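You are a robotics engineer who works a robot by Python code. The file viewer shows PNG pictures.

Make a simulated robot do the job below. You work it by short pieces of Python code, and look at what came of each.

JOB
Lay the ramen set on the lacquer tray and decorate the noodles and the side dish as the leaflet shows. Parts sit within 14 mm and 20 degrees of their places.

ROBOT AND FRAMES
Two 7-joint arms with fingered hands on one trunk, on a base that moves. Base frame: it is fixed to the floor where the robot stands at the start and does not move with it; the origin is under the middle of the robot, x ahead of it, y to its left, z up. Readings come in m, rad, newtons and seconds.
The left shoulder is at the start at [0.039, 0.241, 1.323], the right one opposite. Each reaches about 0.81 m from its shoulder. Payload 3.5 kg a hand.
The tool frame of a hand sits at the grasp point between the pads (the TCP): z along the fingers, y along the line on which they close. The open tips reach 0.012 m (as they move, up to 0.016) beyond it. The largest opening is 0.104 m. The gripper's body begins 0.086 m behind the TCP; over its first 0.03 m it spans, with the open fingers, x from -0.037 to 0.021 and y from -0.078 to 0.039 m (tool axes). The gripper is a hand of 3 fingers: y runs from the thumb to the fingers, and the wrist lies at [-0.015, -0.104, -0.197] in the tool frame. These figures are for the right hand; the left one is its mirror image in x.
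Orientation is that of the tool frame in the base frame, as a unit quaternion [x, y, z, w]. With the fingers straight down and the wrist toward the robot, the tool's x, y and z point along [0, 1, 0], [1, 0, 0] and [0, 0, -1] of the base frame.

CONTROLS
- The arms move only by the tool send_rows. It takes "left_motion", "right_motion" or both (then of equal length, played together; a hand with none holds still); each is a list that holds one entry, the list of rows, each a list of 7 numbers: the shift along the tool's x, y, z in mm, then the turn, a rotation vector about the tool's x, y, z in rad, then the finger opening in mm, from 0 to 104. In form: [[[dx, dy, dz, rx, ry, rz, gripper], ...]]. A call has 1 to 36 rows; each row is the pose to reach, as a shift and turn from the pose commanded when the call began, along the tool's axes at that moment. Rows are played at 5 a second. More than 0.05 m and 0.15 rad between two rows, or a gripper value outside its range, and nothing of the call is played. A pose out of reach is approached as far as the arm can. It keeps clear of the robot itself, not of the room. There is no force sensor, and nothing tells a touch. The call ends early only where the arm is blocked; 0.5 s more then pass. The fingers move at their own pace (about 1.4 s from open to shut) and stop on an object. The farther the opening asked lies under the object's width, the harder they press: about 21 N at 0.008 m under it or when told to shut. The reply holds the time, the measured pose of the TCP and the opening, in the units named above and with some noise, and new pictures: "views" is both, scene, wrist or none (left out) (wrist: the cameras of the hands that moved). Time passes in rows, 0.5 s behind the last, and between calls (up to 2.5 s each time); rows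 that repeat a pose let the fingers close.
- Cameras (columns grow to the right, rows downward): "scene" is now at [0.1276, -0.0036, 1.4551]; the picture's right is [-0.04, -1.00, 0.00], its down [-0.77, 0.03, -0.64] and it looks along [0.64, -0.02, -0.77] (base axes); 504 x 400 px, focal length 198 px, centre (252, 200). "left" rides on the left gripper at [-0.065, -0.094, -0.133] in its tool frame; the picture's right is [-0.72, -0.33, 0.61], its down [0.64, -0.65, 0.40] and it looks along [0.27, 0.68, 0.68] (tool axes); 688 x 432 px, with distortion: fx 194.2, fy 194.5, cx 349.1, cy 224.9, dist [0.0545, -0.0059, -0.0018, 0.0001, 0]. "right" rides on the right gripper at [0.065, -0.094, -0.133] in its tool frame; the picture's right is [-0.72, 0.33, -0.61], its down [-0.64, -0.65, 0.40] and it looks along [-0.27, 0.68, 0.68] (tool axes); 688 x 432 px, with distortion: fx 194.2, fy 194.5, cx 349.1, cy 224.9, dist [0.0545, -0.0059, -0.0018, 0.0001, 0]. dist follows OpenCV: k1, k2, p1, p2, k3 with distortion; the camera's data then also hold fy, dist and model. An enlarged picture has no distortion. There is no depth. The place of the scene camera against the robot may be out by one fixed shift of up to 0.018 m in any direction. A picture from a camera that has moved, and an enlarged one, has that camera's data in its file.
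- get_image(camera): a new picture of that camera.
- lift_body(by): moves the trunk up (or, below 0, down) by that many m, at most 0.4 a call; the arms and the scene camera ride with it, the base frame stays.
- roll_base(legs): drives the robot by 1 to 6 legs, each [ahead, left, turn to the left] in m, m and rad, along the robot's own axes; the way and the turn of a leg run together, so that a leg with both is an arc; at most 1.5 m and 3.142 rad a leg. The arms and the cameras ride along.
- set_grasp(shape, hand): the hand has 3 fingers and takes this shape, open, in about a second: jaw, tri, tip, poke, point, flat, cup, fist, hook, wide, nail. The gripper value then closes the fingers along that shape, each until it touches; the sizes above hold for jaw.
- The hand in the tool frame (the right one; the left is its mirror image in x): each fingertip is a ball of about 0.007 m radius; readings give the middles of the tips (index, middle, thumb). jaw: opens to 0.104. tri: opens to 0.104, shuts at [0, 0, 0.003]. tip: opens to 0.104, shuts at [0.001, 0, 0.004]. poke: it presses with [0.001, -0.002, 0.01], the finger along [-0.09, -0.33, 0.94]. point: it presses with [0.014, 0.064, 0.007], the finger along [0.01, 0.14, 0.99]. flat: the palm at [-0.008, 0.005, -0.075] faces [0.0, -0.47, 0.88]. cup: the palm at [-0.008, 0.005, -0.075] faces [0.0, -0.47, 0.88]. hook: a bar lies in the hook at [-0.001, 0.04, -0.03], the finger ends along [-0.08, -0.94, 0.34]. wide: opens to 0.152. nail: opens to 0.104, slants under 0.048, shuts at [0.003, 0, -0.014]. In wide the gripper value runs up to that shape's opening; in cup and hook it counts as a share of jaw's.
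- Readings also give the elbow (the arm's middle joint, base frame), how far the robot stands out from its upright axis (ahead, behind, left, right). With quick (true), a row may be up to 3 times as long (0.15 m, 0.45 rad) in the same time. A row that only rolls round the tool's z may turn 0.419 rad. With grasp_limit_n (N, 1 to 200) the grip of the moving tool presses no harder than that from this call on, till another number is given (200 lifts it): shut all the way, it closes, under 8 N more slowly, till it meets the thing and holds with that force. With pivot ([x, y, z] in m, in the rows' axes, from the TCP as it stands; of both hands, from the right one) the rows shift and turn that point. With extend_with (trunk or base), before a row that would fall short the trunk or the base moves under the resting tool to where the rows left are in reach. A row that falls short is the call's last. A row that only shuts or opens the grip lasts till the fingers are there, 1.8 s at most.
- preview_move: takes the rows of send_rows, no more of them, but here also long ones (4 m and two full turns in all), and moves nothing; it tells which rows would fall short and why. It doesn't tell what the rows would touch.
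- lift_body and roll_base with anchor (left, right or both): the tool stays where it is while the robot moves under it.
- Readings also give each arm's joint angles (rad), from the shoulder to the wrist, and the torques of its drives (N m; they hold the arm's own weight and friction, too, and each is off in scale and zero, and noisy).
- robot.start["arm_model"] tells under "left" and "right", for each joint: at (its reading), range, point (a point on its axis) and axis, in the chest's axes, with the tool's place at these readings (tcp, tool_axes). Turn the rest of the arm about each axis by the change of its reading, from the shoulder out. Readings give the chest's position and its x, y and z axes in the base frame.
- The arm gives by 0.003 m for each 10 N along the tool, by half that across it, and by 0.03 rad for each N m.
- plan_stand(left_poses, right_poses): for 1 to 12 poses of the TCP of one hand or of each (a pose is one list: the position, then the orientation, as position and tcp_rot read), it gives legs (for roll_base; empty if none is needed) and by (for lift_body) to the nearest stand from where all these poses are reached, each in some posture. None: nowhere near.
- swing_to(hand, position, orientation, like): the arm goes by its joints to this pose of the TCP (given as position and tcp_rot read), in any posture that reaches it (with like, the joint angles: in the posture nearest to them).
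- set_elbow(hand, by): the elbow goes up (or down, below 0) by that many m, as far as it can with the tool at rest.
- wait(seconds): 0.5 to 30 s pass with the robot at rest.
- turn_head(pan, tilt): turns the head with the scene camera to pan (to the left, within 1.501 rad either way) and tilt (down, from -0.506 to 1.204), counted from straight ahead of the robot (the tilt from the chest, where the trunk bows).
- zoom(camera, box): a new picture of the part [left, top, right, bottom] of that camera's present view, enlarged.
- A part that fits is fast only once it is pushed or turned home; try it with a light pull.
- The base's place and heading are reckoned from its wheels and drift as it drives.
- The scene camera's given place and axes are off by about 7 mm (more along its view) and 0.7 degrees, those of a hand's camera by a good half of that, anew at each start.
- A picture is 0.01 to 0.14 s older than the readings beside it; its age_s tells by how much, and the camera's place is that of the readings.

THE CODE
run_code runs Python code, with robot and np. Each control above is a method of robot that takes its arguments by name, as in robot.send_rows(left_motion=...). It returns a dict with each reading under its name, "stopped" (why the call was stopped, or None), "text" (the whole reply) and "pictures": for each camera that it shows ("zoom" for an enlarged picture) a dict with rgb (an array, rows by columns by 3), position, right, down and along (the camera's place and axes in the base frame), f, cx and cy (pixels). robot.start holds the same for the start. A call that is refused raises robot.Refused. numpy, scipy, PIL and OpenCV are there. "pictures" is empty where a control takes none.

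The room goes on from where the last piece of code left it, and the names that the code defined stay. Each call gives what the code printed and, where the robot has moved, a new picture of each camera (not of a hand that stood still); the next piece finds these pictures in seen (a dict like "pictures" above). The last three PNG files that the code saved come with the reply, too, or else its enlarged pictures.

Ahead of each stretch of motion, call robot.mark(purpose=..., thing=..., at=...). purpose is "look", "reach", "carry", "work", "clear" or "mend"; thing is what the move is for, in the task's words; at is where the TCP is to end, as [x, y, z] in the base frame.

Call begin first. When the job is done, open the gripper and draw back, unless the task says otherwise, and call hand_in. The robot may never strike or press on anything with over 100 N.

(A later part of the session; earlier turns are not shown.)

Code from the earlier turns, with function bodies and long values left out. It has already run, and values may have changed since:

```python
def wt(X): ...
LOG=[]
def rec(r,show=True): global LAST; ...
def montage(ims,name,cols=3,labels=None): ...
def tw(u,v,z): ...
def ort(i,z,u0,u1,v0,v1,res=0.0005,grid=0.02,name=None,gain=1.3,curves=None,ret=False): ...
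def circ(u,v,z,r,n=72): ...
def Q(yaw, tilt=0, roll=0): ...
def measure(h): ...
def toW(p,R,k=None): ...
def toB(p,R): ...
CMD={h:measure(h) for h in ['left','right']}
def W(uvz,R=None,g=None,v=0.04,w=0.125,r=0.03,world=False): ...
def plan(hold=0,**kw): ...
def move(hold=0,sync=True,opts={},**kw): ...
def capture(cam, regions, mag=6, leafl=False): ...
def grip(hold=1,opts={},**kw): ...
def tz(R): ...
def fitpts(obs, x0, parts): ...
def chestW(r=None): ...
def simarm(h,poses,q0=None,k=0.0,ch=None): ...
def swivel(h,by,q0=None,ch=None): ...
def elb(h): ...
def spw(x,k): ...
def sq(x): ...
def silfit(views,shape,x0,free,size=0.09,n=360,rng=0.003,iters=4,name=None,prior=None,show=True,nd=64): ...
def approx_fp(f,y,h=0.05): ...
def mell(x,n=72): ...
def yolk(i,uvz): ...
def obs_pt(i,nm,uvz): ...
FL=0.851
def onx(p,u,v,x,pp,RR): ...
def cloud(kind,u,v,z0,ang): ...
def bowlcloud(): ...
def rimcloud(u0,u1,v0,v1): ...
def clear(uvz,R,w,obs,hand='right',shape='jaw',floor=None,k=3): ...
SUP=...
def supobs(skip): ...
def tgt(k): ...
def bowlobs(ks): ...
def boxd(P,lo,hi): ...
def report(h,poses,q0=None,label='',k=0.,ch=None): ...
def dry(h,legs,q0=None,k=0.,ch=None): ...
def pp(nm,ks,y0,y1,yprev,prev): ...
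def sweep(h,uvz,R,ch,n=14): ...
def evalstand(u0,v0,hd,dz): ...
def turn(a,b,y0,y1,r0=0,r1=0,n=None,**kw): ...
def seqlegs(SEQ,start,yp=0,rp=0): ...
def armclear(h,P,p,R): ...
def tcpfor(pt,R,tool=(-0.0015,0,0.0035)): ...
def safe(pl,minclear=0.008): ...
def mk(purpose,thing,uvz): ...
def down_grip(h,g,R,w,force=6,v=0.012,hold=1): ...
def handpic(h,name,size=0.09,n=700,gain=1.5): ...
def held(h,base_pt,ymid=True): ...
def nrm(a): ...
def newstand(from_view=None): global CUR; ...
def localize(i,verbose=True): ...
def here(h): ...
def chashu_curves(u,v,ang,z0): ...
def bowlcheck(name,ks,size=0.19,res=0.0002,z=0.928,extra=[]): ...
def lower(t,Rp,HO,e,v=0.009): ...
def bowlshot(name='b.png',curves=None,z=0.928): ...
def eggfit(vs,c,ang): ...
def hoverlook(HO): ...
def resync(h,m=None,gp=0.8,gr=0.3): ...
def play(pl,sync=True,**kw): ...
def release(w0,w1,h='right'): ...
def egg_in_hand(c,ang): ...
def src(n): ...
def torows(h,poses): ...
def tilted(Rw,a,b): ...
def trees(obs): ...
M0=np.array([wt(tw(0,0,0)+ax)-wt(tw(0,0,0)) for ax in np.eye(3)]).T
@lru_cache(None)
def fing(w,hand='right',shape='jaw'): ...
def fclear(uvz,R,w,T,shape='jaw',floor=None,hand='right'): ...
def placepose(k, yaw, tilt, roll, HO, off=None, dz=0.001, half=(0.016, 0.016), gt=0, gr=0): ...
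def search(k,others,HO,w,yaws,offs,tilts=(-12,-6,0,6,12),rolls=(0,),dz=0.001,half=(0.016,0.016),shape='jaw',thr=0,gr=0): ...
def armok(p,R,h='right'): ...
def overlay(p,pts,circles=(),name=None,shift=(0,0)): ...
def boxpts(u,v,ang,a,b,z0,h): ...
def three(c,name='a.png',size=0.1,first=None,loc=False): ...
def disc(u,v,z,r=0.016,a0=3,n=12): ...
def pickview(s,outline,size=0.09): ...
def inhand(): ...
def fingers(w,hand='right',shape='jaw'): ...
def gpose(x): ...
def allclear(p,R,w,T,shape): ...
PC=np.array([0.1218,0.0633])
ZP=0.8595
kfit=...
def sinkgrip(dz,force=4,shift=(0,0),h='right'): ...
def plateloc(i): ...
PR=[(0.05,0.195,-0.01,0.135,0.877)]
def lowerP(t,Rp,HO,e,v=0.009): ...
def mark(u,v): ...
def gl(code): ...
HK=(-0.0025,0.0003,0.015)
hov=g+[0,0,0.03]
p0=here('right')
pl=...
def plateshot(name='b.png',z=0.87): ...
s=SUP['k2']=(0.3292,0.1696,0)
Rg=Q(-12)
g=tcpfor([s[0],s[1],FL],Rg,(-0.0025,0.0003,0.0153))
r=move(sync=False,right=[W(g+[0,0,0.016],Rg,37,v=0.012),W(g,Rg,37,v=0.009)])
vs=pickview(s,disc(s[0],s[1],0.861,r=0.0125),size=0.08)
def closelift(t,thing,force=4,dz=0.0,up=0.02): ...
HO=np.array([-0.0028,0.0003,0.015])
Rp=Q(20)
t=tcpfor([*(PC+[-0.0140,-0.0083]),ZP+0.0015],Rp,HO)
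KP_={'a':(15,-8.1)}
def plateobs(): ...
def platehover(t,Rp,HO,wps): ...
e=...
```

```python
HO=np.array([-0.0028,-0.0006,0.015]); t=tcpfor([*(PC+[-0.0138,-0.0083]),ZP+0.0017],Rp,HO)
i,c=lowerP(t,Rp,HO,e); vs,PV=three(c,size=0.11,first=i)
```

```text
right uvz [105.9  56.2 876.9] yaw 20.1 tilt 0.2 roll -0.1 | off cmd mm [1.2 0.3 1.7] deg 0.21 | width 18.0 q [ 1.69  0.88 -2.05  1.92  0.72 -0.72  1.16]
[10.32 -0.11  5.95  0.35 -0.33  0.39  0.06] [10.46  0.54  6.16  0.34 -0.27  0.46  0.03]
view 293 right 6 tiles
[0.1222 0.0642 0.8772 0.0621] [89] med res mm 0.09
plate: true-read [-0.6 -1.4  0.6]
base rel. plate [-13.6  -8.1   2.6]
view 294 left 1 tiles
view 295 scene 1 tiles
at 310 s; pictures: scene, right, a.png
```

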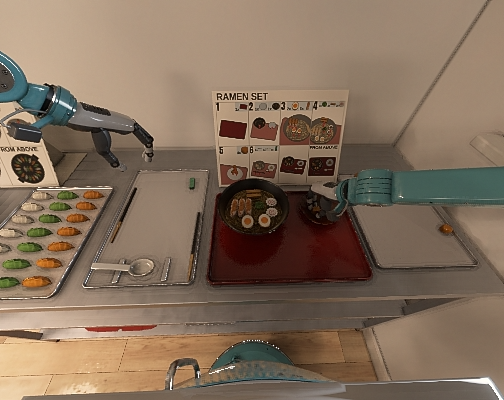

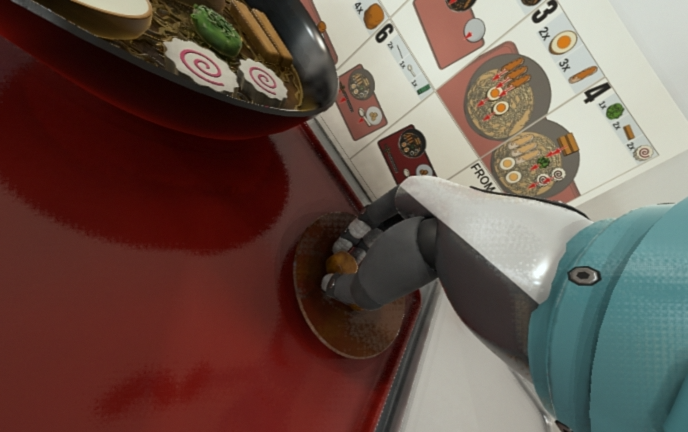

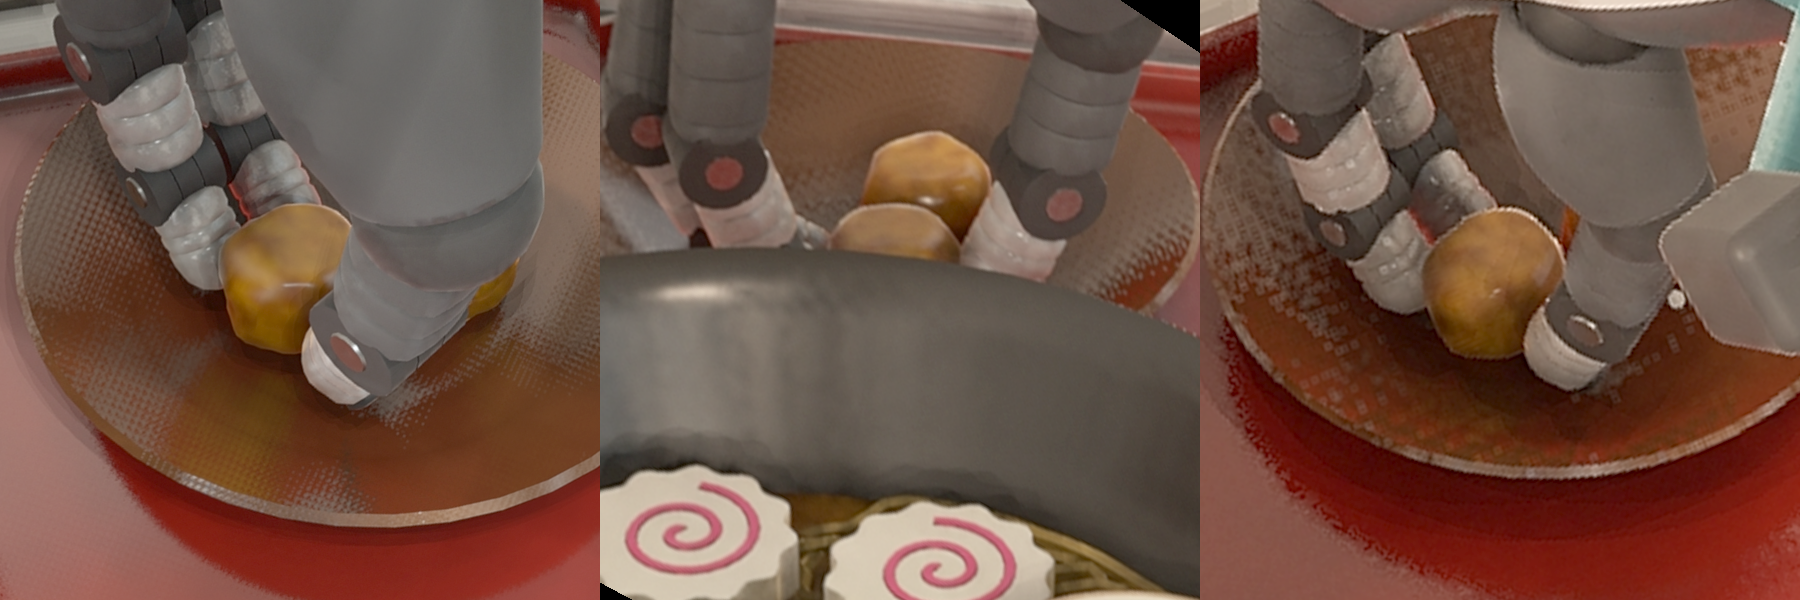

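```python
mk('clear','second chicken piece',here('right')+[0,0,0.04])
def release2(w0,w1,dz,h='right'):
    p0,R0=toW(*CMD[h]); p1=p0+[0,0,-dz]; r=play({h:[(p1,R0,0.),(p1,R0,float(w0)),(p1,R0,(w0+w1)/2),(p1,R0,float(w1))]},sync=False); print(np.array(r[h+'_fingertips'])[:,1]*1000); resync(h,gp=0.5,gr=0.15)
release2(20,30,0.001); KP_['b']=(-13.6,-8.1)
def supobs(skip): 
    d={n:cloud(n[0],s[0],s[1],FL-0.001,s[2]) for n,s in SUP.items() if n not in skip}; d['rim']=rimcloud(0.238,0.497,-0.117,0.234); return d
s=SUP['k1']; ch=chestW(); T=trees(supobs(['k1']))
for yaw in (-70,-80,-90,-100):
    for rl in (4,8,12):
        R=Q(yaw,0,rl); p=tcpfor([s[0],s[1],FL+0.0095],R,(-0.0025,0.0003,0.007)); print(yaw,rl,fclear(p,R,36,T),armok(p,R))
```

```text
right uvz [105.2  56.1 875.1] yaw 20.2 tilt 0.1 roll -0.1 | off cmd mm [0.5 0.2 0.9] deg 0.27 | width 29.3 q [ 1.68  0.88 -2.05  1.92  0.72 -0.72  1.16]
[ 21.6  21.5 -23. ]
-70 4 (-4.4, 'i-rim') (np.float64(0.002), np.float64(0.57), np.float64(1.12))
-70 8 (-4.0, 'i-rim') (np.float64(0.012), np.float64(0.73), np.float64(1.12))
-70 12 (-3.5, 'i-rim') (np.float64(0.021), np.float64(0.75), np.float64(1.11))
-80 4 (-1.0, 'i-rim') None
-80 8 (-0.7, 'i-rim') (np.float64(-0.004), np.float64(0.53), np.float64(1.12))
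-80 12 (-0.5, 'i-rim') (np.float64(0.006), np.float64(0.69), np.float64(1.12))
-90 4 (3.1, 'i-rim') None
-90 8 (3.3, 'i-rim') None
-90 12 (3.5, 'i-rim') (np.float64(-0.009), np.float64(0.46), np.float64(1.12))
-100 4 (4.6, 't-rim') None
-100 8 (4.7, 't-rim') None
-100 12 (4.8, 't-rim') None
at 311 s; pictures: scene, right
```

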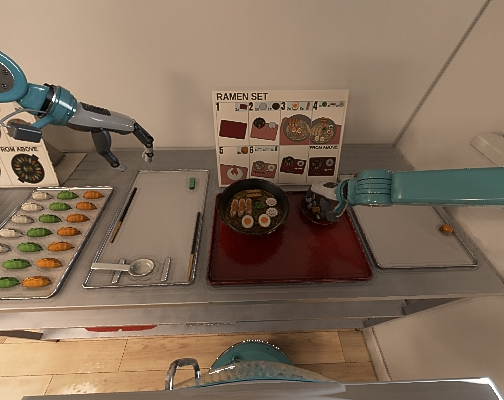

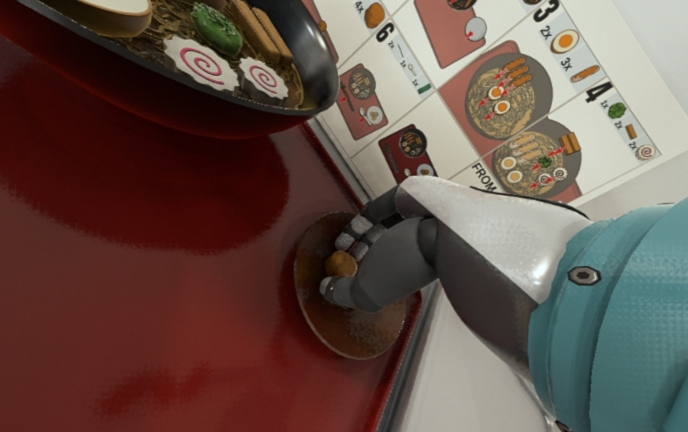

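```python
TPl=trees(plateobs())
for yaw,rl in [(-68,9),(-72,11),(-75,12)]:
    R=Q(yaw,1.5,rl); p=tcpfor([s[0],s[1],FL+0.0098],R,(0.0008,0.001,0.007)); Hk=R.inv().apply(tw(s[0],s[1],FL)-tw(*p)); print(yaw,rl,fclear(p,R,34,T),armok(p,R),p)
    print((np.array([p+R.apply(f)@M0.T for f in [[.006,.024,.0072],[-.011,.024,.0072],[0,-.025,.006]]])*1000).round(1).tolist())
for yp in (-60,-68,-76,-84):
    R=Q(yp,1.5,11); print(yp,[(b,fclear(tcpfor([PC[0]+0.0006,PC[1]+b/1000,ZP+0.002],R,Hk),R,29,TPl)) for b in (17,18,19)],armok(tcpfor([PC[0],PC[1]+0.017,ZP+0.002],R,Hk),R))
```

```text
-68 9 (-1.3, 'i-rim') (np.float64(0.02), np.float64(0.73), np.float64(1.11)) [0.3044 0.2153 0.8676]
[[324.2, 230.9, 862.0], [330.5, 215.4, 859.4], [281.0, 206.9, 861.0]]
-72 11 (0.1, 'i-rim') (np.float64(0.018), np.float64(0.71), np.float64(1.11)) [0.3043 0.2151 0.8675]
[[325.1, 229.5, 862.2], [330.3, 213.6, 859.0], [280.4, 208.5, 860.9]]
-75 12 (1.1, 'i-rim') (np.float64(0.016), np.float64(0.7), np.float64(1.11)) [0.3042 0.215  0.8675]
[[325.7, 228.4, 862.3], [330.1, 212.4, 858.8], [279.9, 209.8, 860.9]]
-60 [(17, (-7.6, 't-b')), (18, (-7.0, 't-b')), (19, (-6.2, 't-b'))] (np.float64(0.051), np.float64(0.3), np.float64(1.12))
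-68 [(17, (-4.6, 't-b')), (18, (-3.8, 't-b')), (19, (-2.9, 't-b'))] (np.float64(0.051), np.float64(0.31), np.float64(1.16))
-76 [(17, (-1.3, 't-b')), (18, (-0.4, 't-b')), (19, (0.5, 't-b'))] (np.float64(0.048), np.float64(0.29), np.float64(1.17))
-84 [(17, (-3.7, 'm-a')), (18, (-2.8, 'm-a')), (19, (-1.9, 'm-a'))] (np.float64(0.044), np.float64(0.23), np.float64(1.17))
at 311 s; pictures: none, as the robot has not moved
```

```python
Rg=Q(-74,1.5,12); g=tcpfor([s[0],s[1],FL+0.0098],Rg,(0.0008,0.001,0.007)); hov=g+[0.002,-0.006,0.03]; p0=here('right')
pl=plan(right=[W(p0+[0,0,0.025],v=0.014),W(p0+[0.012,0.003,0.05],Q(14),33,v=0.025),W([0.29,0.13,0.925],Q(-55,1,11),36),W(hov,Rg,36,v=0.025)])
if safe(pl):
    mk('reach','third chicken piece',g); r=play(pl)
    reg=[(s[0]-.035,s[0]+.035,s[1]-.035,s[1]+.035,0.861)]
    iR=capture('right',reg,mag=4); iL=capture('left',reg,mag=6); kc=kfit(iR,s)
    montage([ort(k,0.861,s[0]-.035,s[0]+.035,s[1]-.035,s[1]+.035,res=0.00014,grid=0.01) for k in (iR,iL)],'a.png',2)
    iS,iL=plateshot()
```

```text
right      n=17 clear 0.038 leaf9 | margin 0.51 j3 | err 0.000 | end [ 1.57  0.6  -1.85  1.01  0.93 -1.22  2.03] elbow [ 0.29 -0.13  1.18]
right uvz [307.2 208.2 899.3] yaw -73.8 tilt 1.4 roll 12.0 | off cmd mm [ 0.9 -0.9  1.8] deg 0.20 | width 35.0 q [ 1.58  0.61 -1.86  1.02  0.94 -1.22  2.03]
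view 296 right 2 tiles
view 297 left 1 tiles
blob 296 0.3056 0.2172 area 536.04
view 298 scene 1 tiles
view 299 left 2 tiles
at 315 s; pictures: scene, right, a.png, b.png
```

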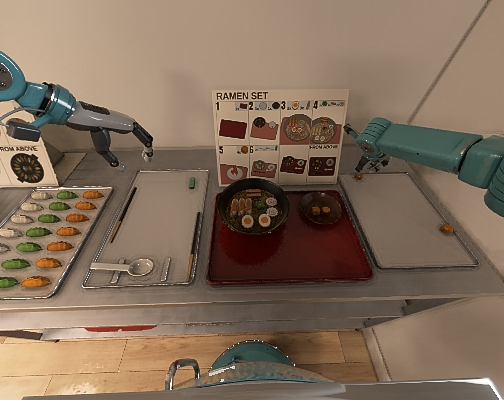

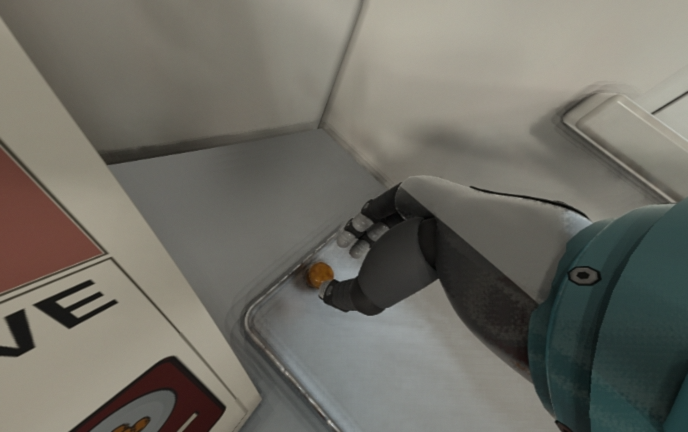

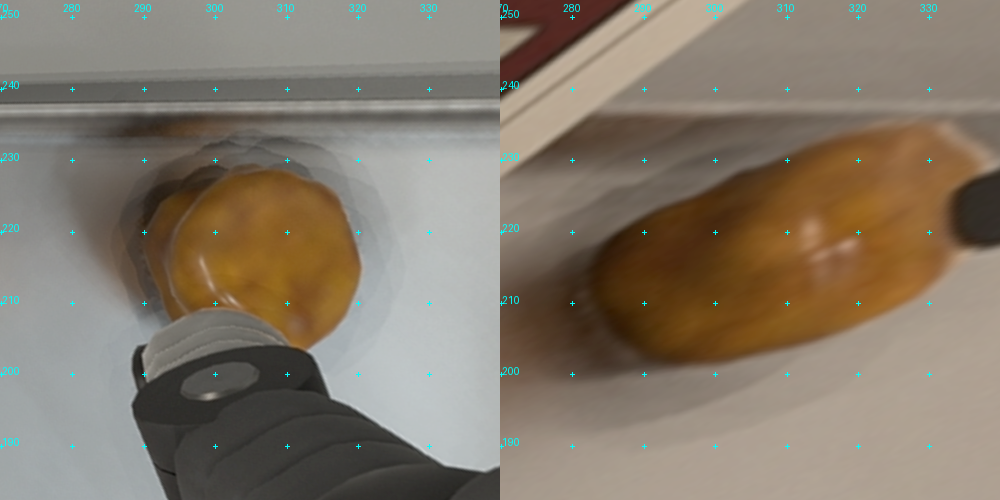

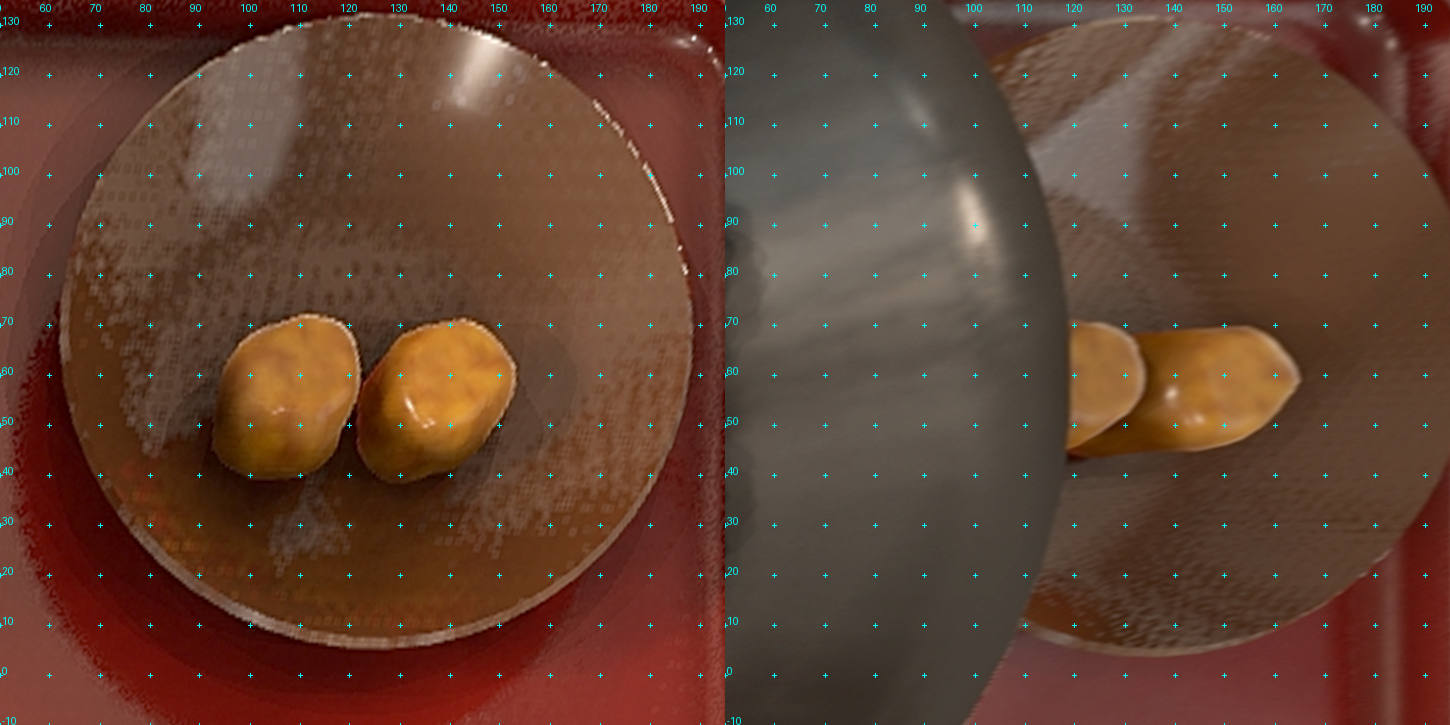

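```python
KP_['b']=(-14.2,-7.7); s=SUP['k1']=(0.305,0.2163,0); g=tcpfor([s[0],s[1],FL+0.0102],Rg,(-0.0003,0.0008,0.007)); print(fclear(g,Rg,35,trees(supobs(['k1']))))
pl=plan(right=[W(g+[0,-0.0005,0.012],Rg,35,v=0.011),W(g,Rg,35,v=0.008)])
if safe(pl):
    r=play(pl,sync=False)
    print(np.array(r['right_fingertips'])*1000,np.round(LAST['right_joint torques'],2),np.round(LOG[-2]['right_joint torques'],2))
    vs=pickview(s,disc(s[0],s[1],0.861,r=0.0125),size=0.08); kfit(vs[0],s)
```

```text
(1.0, 'i-rim')
right      n=5 clear 0.018 leaf9 | margin 0.70 j3 | err 0.000 | end [ 1.52  0.54 -1.87  0.89  0.94 -1.16  2.03] elbow [ 0.28 -0.12  1.16]
right uvz [304.6 215.1 867.7] yaw -73.9 tilt 1.5 roll 12.0 | off cmd mm [ 0.2  0.2 -0.4] deg 0.14 | width 35.0 q [ 1.51  0.54 -1.85  0.89  0.93 -1.16  2.02]
[[  6.2  24.2   4.4]
 [-10.5  25.2   4.3]
 [ -0.1 -24.5   3.3]] [14.12  0.62  3.87 -0.71 -0.64  0.13  0.04] [13.89  1.34  4.12 -0.8  -0.66  0.12  0.08]
view 300 right 2 tiles
view 301 left 1 tiles
view 302 scene 1 tiles
blob 300 0.304 0.2165 area 683.76
at 317 s; pictures: scene, right, a.png
```

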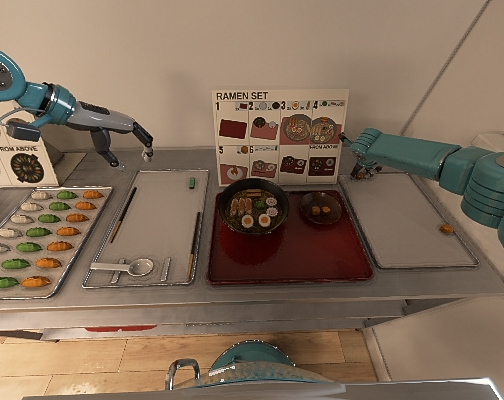

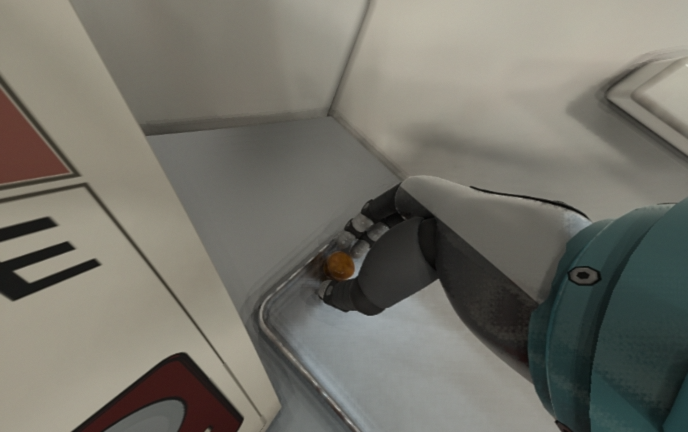

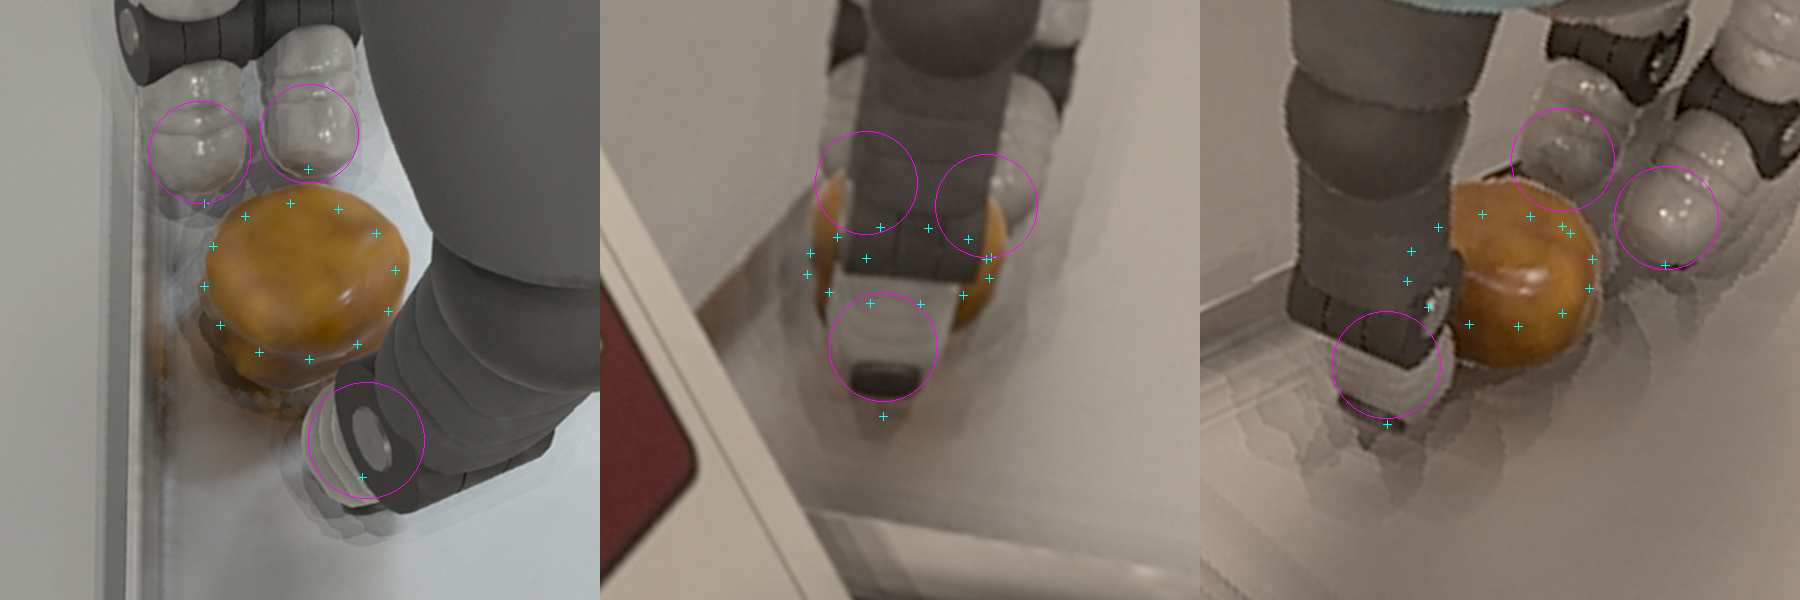

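```python
HO=held('right',[0.3043,0.216,FL+0.0003],False); SUP.pop('k1',None); TPl=trees(plateobs())
for yp in (-74,-77,-80,-83):
    R=Q(yp,1.5,12); print(yp,[(b,fclear(tcpfor([PC[0]+0.0004,PC[1]+b/1000,ZP+0.002],R,HO),R,28,TPl)) for b in (17,18,19)])
Rp=Q(-78,1.5,12); t=tcpfor([PC[0]+0.0004,PC[1]+0.018,ZP+0.002],Rp,HO)
if closelift(t,'third chicken piece'): e=platehover(t,Rp,HO,[W([0.295,0.13,0.915],Rg,v=0.03),W(t+[0.03,0.005,0.052],Rp)])
```

```text
held at [-2.4 -0.4 16.2]
-74 [(17, (-2.0, 't-b')), (18, (-1.0, 't-b')), (19, (-0.1, 't-b'))]
-77 [(17, (-0.8, 't-b')), (18, (0.1, 't-b')), (19, (1.1, 't-b'))]
-80 [(17, (-0.9, 'm-a')), (18, (0.1, 'm-a')), (19, (1.0, 'm-a'))]
-83 [(17, (-2.1, 'm-a')), (18, (-1.2, 'm-a')), (19, (-0.2, 'm-a'))]
right uvz [304.3 215.1 868. ] yaw -73.8 tilt 1.5 roll 12.0 | off cmd mm [-0.1  0.2 -0.1] deg 0.19 | width 16.0 q [ 1.51  0.54 -1.85  0.89  0.93 -1.16  2.02]
view 303 right 2 tiles
right uvz [304.8 214.5 887.2] yaw -73.8 tilt 1.5 roll 11.9 | off cmd mm [ 0.5 -0.4 -0.9] deg 0.20 | width 16.1 q [ 1.55  0.57 -1.84  0.95  0.93 -1.2   2.01]
[[6.4, 15.1, 4.9], [-10.5, 13.4, 3.7], [-0.4, -19.3, 2.9]] [[6.9, 15.5, 5.0], [-11.3, 15.4, 4.1], [-0.7, -20.5, 3.2]]
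view 304 right 2 tiles
at 319 s; pictures: scene, right, b.png
```

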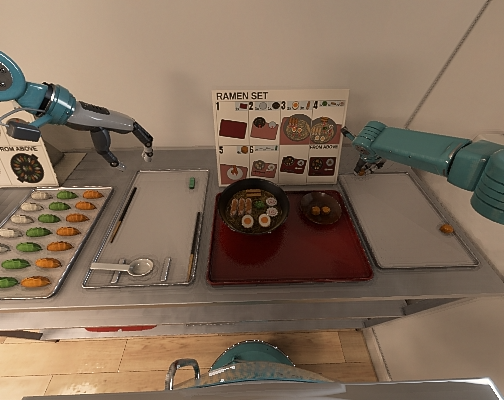

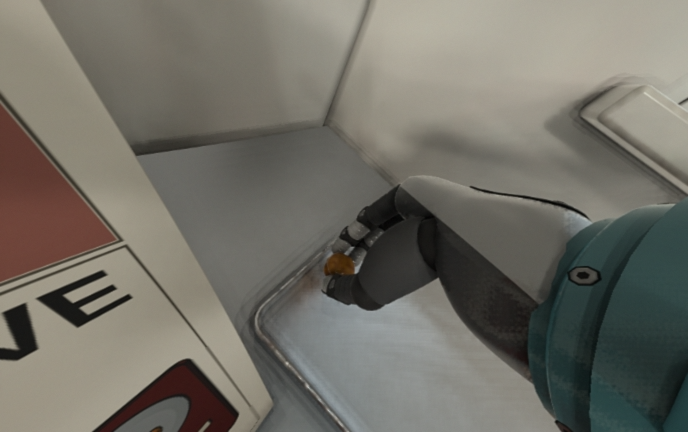

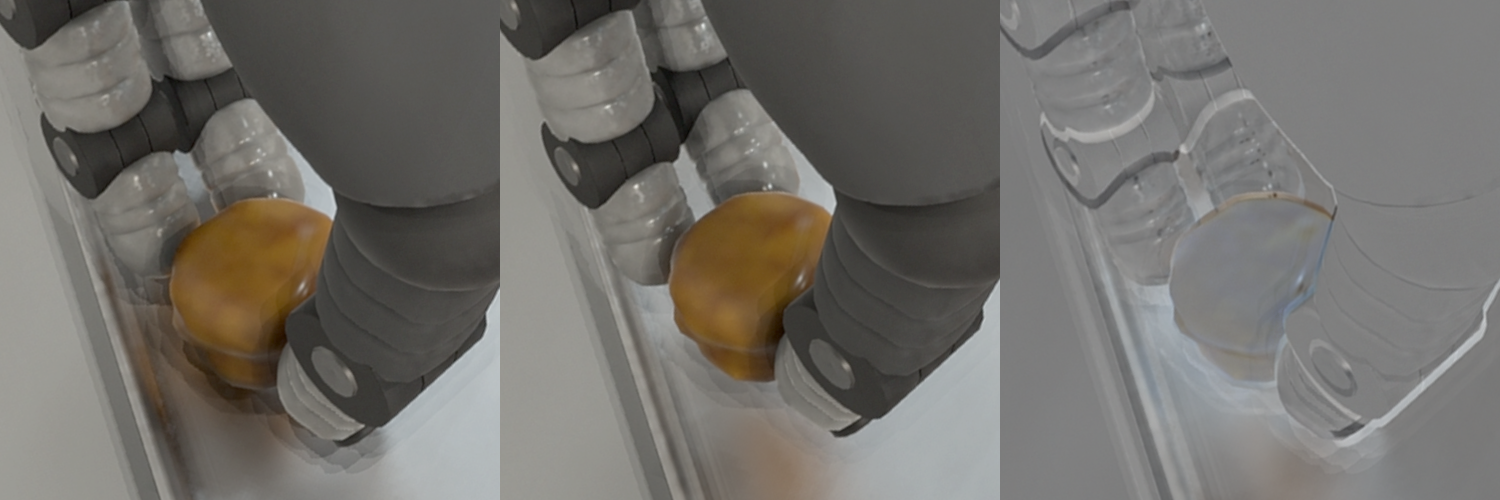

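```python
HO=HO+[0,-0.001,0]; t=tcpfor([PC[0]+0.0004,PC[1]+0.018,ZP+0.002],Rp,HO)
e=platehover(t,Rp,HO,[W([0.295,0.13,0.915],Rg,v=0.03),W(t+[0.03,0.005,0.052],Rp)])
```

```text
right      n=10 clear 0.042 leaf9 | margin 0.24 j6 | err 0.000 | end [ 1.57  0.5  -1.83  1.68  0.93 -1.77  2.67] elbow [ 0.27 -0.11  1.17]
right uvz [124.5  82.2 901.1] yaw -77.8 tilt 1.8 roll 12.2 | off cmd mm [ 1.1  0.4 -0.8] deg 0.46 | width 16.0 q [ 1.59  0.5  -1.86  1.68  0.94 -1.75  2.69]
view 305 right 6 tiles
[0.1218 0.0667 0.8772 0.0618] [98] med res mm 0.22
plate: true-read [-0.9 -3.2  1.5]
[0.1225 0.0798 0.8862] [ 13.5  13.6 -19.7]
view 306 left 1 tiles
view 307 scene 1 tiles
at 321 s; pictures: scene, right, a.png
```

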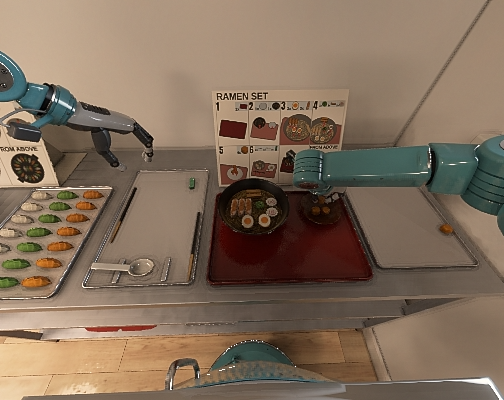

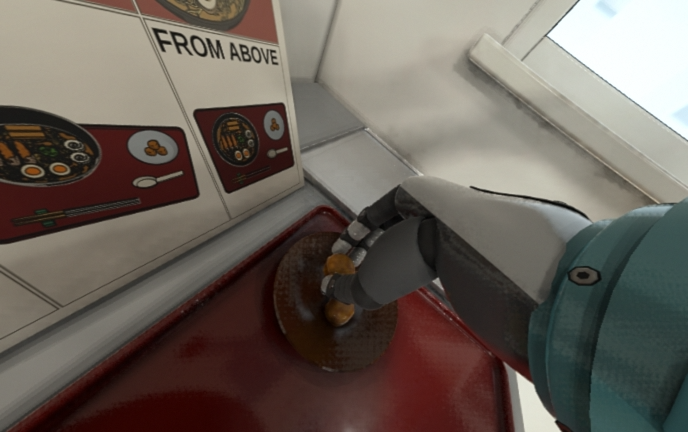

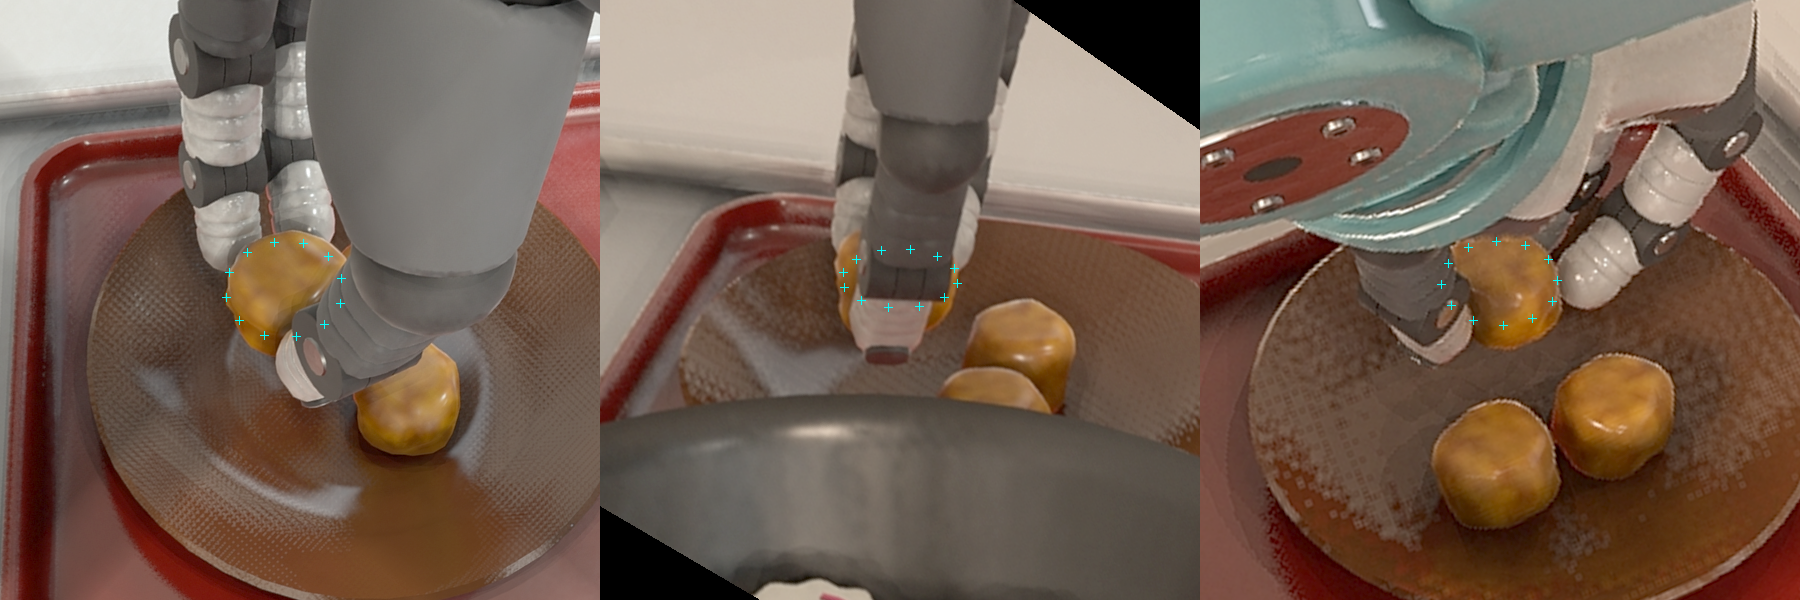

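```python
i,c=lowerP(t+[0,0.0002,0],Rp,HO,e); vs,PV=three(c,size=0.11,first=i)
```

```text
right uvz [123.1  83.1 877.9] yaw -77.9 tilt 1.7 roll 12.1 | off cmd mm [-1.  -0.1  0.6] deg 0.28 | width 16.0 q [ 1.54  0.48 -1.87  1.63  0.9  -1.71  2.69]
[12.35  0.28  5.22  0.35 -0.57 -0.32  0.01] [11.99 -0.26  5.34  0.21 -0.57 -0.3   0.06]
view 308 right 6 tiles
[0.1218 0.0652 0.8772 0.0621] [98] med res mm 0.28
plate: true-read [-0.5 -1.7  0.7]
base rel. plate [-0.3 18.9  2.2]
view 309 left 1 tiles
view 310 scene 1 tiles
at 323 s; pictures: scene, right, a.png
```

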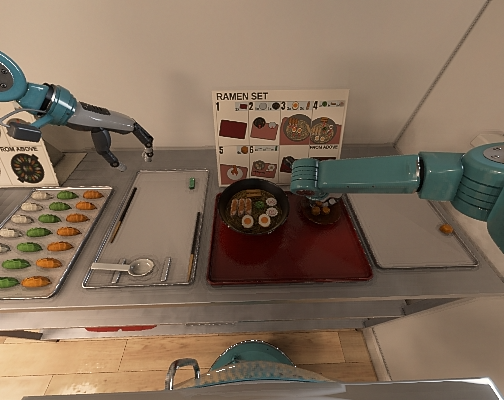

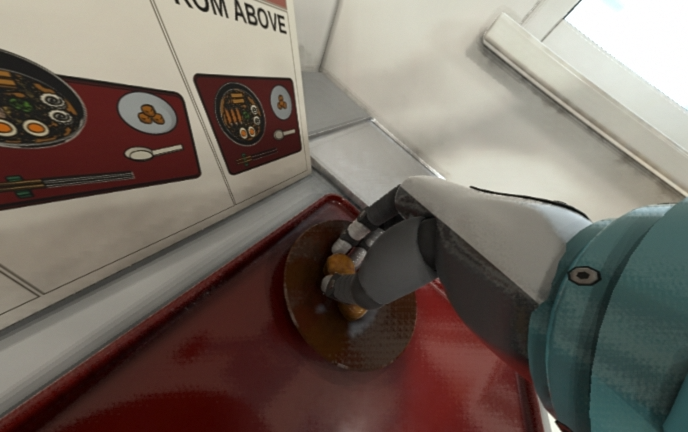

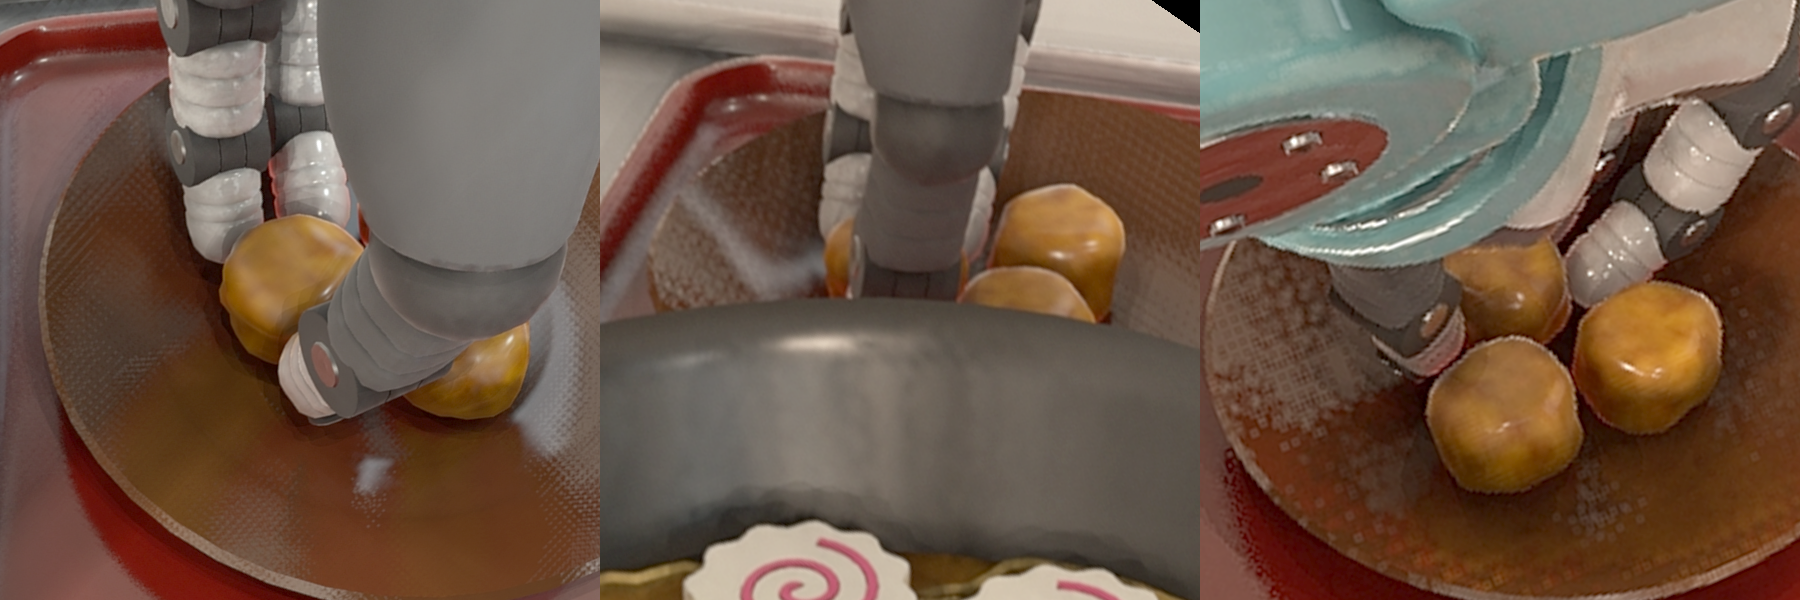

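```python
mk('clear','third chicken piece',here('right')+[0,0,0.04])
p0,R0=toW(*CMD['right']); CMD['right']=toB(tw(*(wt(p0)+[0.0005,-0.0008,0])),R0); _=None
# (the 1 mm nudge is sent as part of the release rows)
pn=toW(*CMD['right'])[0]; CMD['right']=toB(p0,R0); p1=pn+[0,0,-0.001]
r=play({'right':[(p1,R0,0.),(p1,R0,19.),(p1,R0,23.5),(p1,R0,28.)]},sync=False); print(np.array(r['right_fingertips'])[:,1]*1000); resync('right',gp=0.5,gr=0.15)
vs,PV=three(c,size=0.11)
s=SUP['k4']; ch=chestW(); T=trees(supobs(['k4']))
for yaw in (0,-6,-12,-20):
    for rl in (-8,-12,-16,-20):
        R=Q(yaw,0,rl); p=tcpfor([s[0],s[1],FL+0.0098],R,(-0.003,0.0003,0.007)); print(yaw,rl,fclear(p,R,34,T),armok(p,R))
```

```text
right uvz [124.5  83.9 877.5] yaw -78.0 tilt 1.7 roll 12.2 | off cmd mm [-0.1  1.4  1.2] deg 0.35 | width 26.7 q [ 1.54  0.48 -1.87  1.64  0.9  -1.71  2.7 ]
[ 20.6  19.5 -21.5]
view 311 right 2 tiles
view 312 left 1 tiles
view 313 scene 1 tiles
0 -8 (1.4, 'm-rim') (np.float64(-0.021), np.float64(0.92), np.float64(1.14))
0 -12 (1.6, 'm-rim') (np.float64(-0.007), np.float64(0.87), np.float64(1.2))
0 -16 (1.9, 'm-rim') (np.float64(0.007), np.float64(0.82), np.float64(1.2))
0 -20 (2.3, 'm-rim') (np.float64(0.018), np.float64(0.78), np.float64(1.07))
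-6 -8 (-0.9, 'm-rim') (np.float64(-0.011), np.float64(0.88), np.float64(1.2))
-6 -12 (-0.6, 'm-rim') (np.float64(0.003), np.float64(0.84), np.float64(1.19))
-6 -16 (-0.3, 'm-rim') (np.float64(0.017), np.float64(0.8), np.float64(1.05))
-6 -20 (0.1, 'm-rim') (np.float64(0.031), np.float64(0.77), np.float64(1.04))
-12 -8 (-2.9, 'm-rim') (np.float64(-0.0), np.float64(0.86), np.float64(1.19))
-12 -12 (-2.5, 'm-rim') (np.float64(0.014), np.float64(0.82), np.float64(1.07))
-12 -16 (-2.1, 'm-rim') (np.float64(0.027), np.float64(0.79), np.float64(1.04))
-12 -20 (-1.6, 'm-rim') (np.float64(0.031), np.float64(0.77), np.float64(1.18))
-20 -8 (-4.5, 'm-rim') (np.float64(0.013), np.float64(0.83), np.float64(1.06))
-20 -12 (-3.9, 'm-rim') (np.float64(0.024), np.float64(0.81), np.float64(1.05))
-20 -16 (-3.4, 'm-rim') (np.float64(0.031), np.float64(0.79), np.float64(1.18))
-20 -20 (-2.9, 'm-rim') (np.float64(0.035), np.float64(0.77), np.float64(1.17))
at 324 s; pictures: scene, right, a.png
```

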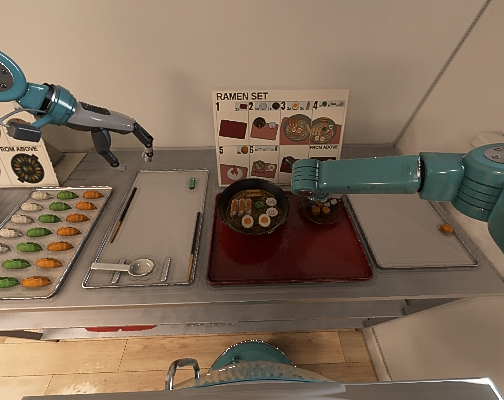

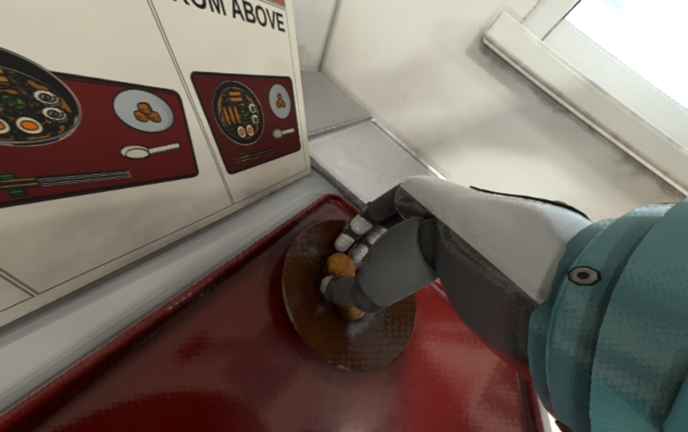

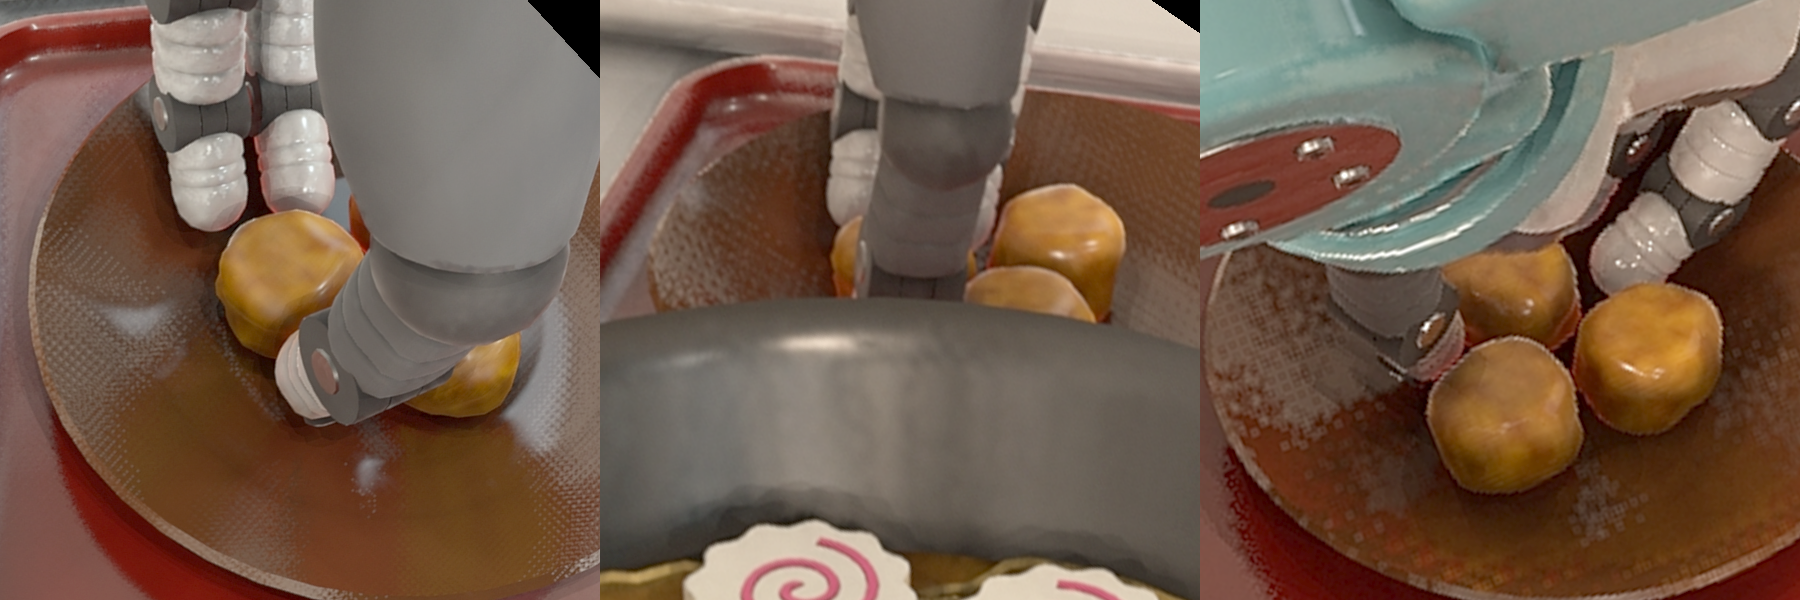

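```python
Rg=Q(-6,0,-16); g=tcpfor([s[0],s[1],FL+0.0102],Rg,(-0.003,0.0003,0.007)); hov=g+[-0.014,0,0.028]; p0=here('right')
pl=plan(right=[W(p0+[0,0.001,0.025],v=0.012),W(p0+[0.012,-0.002,0.05],Q(-72,1,10),32,v=0.025),W([0.38,0.0,0.925],Q(-20,0,-14),36),W(hov,Q(-7,0,-17),36,v=0.025)])
if safe(pl):
    mk('reach','fourth chicken piece',g); r=play(pl)
    reg=[(s[0]-.035,s[0]+.035,s[1]-.035,s[1]+.035,0.861)]
    iR=capture('right',reg,mag=4); iL=capture('left',reg,mag=6); kc=kfit(iR,s)
    montage([ort(k,0.861,s[0]-.035,s[0]+.035,s[1]-.035,s[1]+.035,res=0.00014,grid=0.01) for k in (iR,iL)],'a.png',2)
    iS,iL=plateshot()
```

```text
right      n=16 clear 0.030 sill7 | margin 0.26 j6 | err 0.000 | end [ 1.87  1.57 -2.18  1.81  0.75 -0.75  0.73] elbow [ 0.45 -0.36  1.2 ]
right uvz [462.3 -11.6 893.9] yaw -7.2 tilt 0.3 roll -16.8 | off cmd mm [-1.8 -0.8 -1.2] deg 0.36 | width 34.9 q [ 1.77  1.57 -2.08  1.82  0.74 -0.74  0.74]
view 314 right 2 tiles
view 315 left 1 tiles
blob 314 0.4794 -0.0087 area 581.04
view 316 scene 1 tiles
view 317 left 2 tiles
at 328 s; pictures: scene, right, a.png, b.png
```

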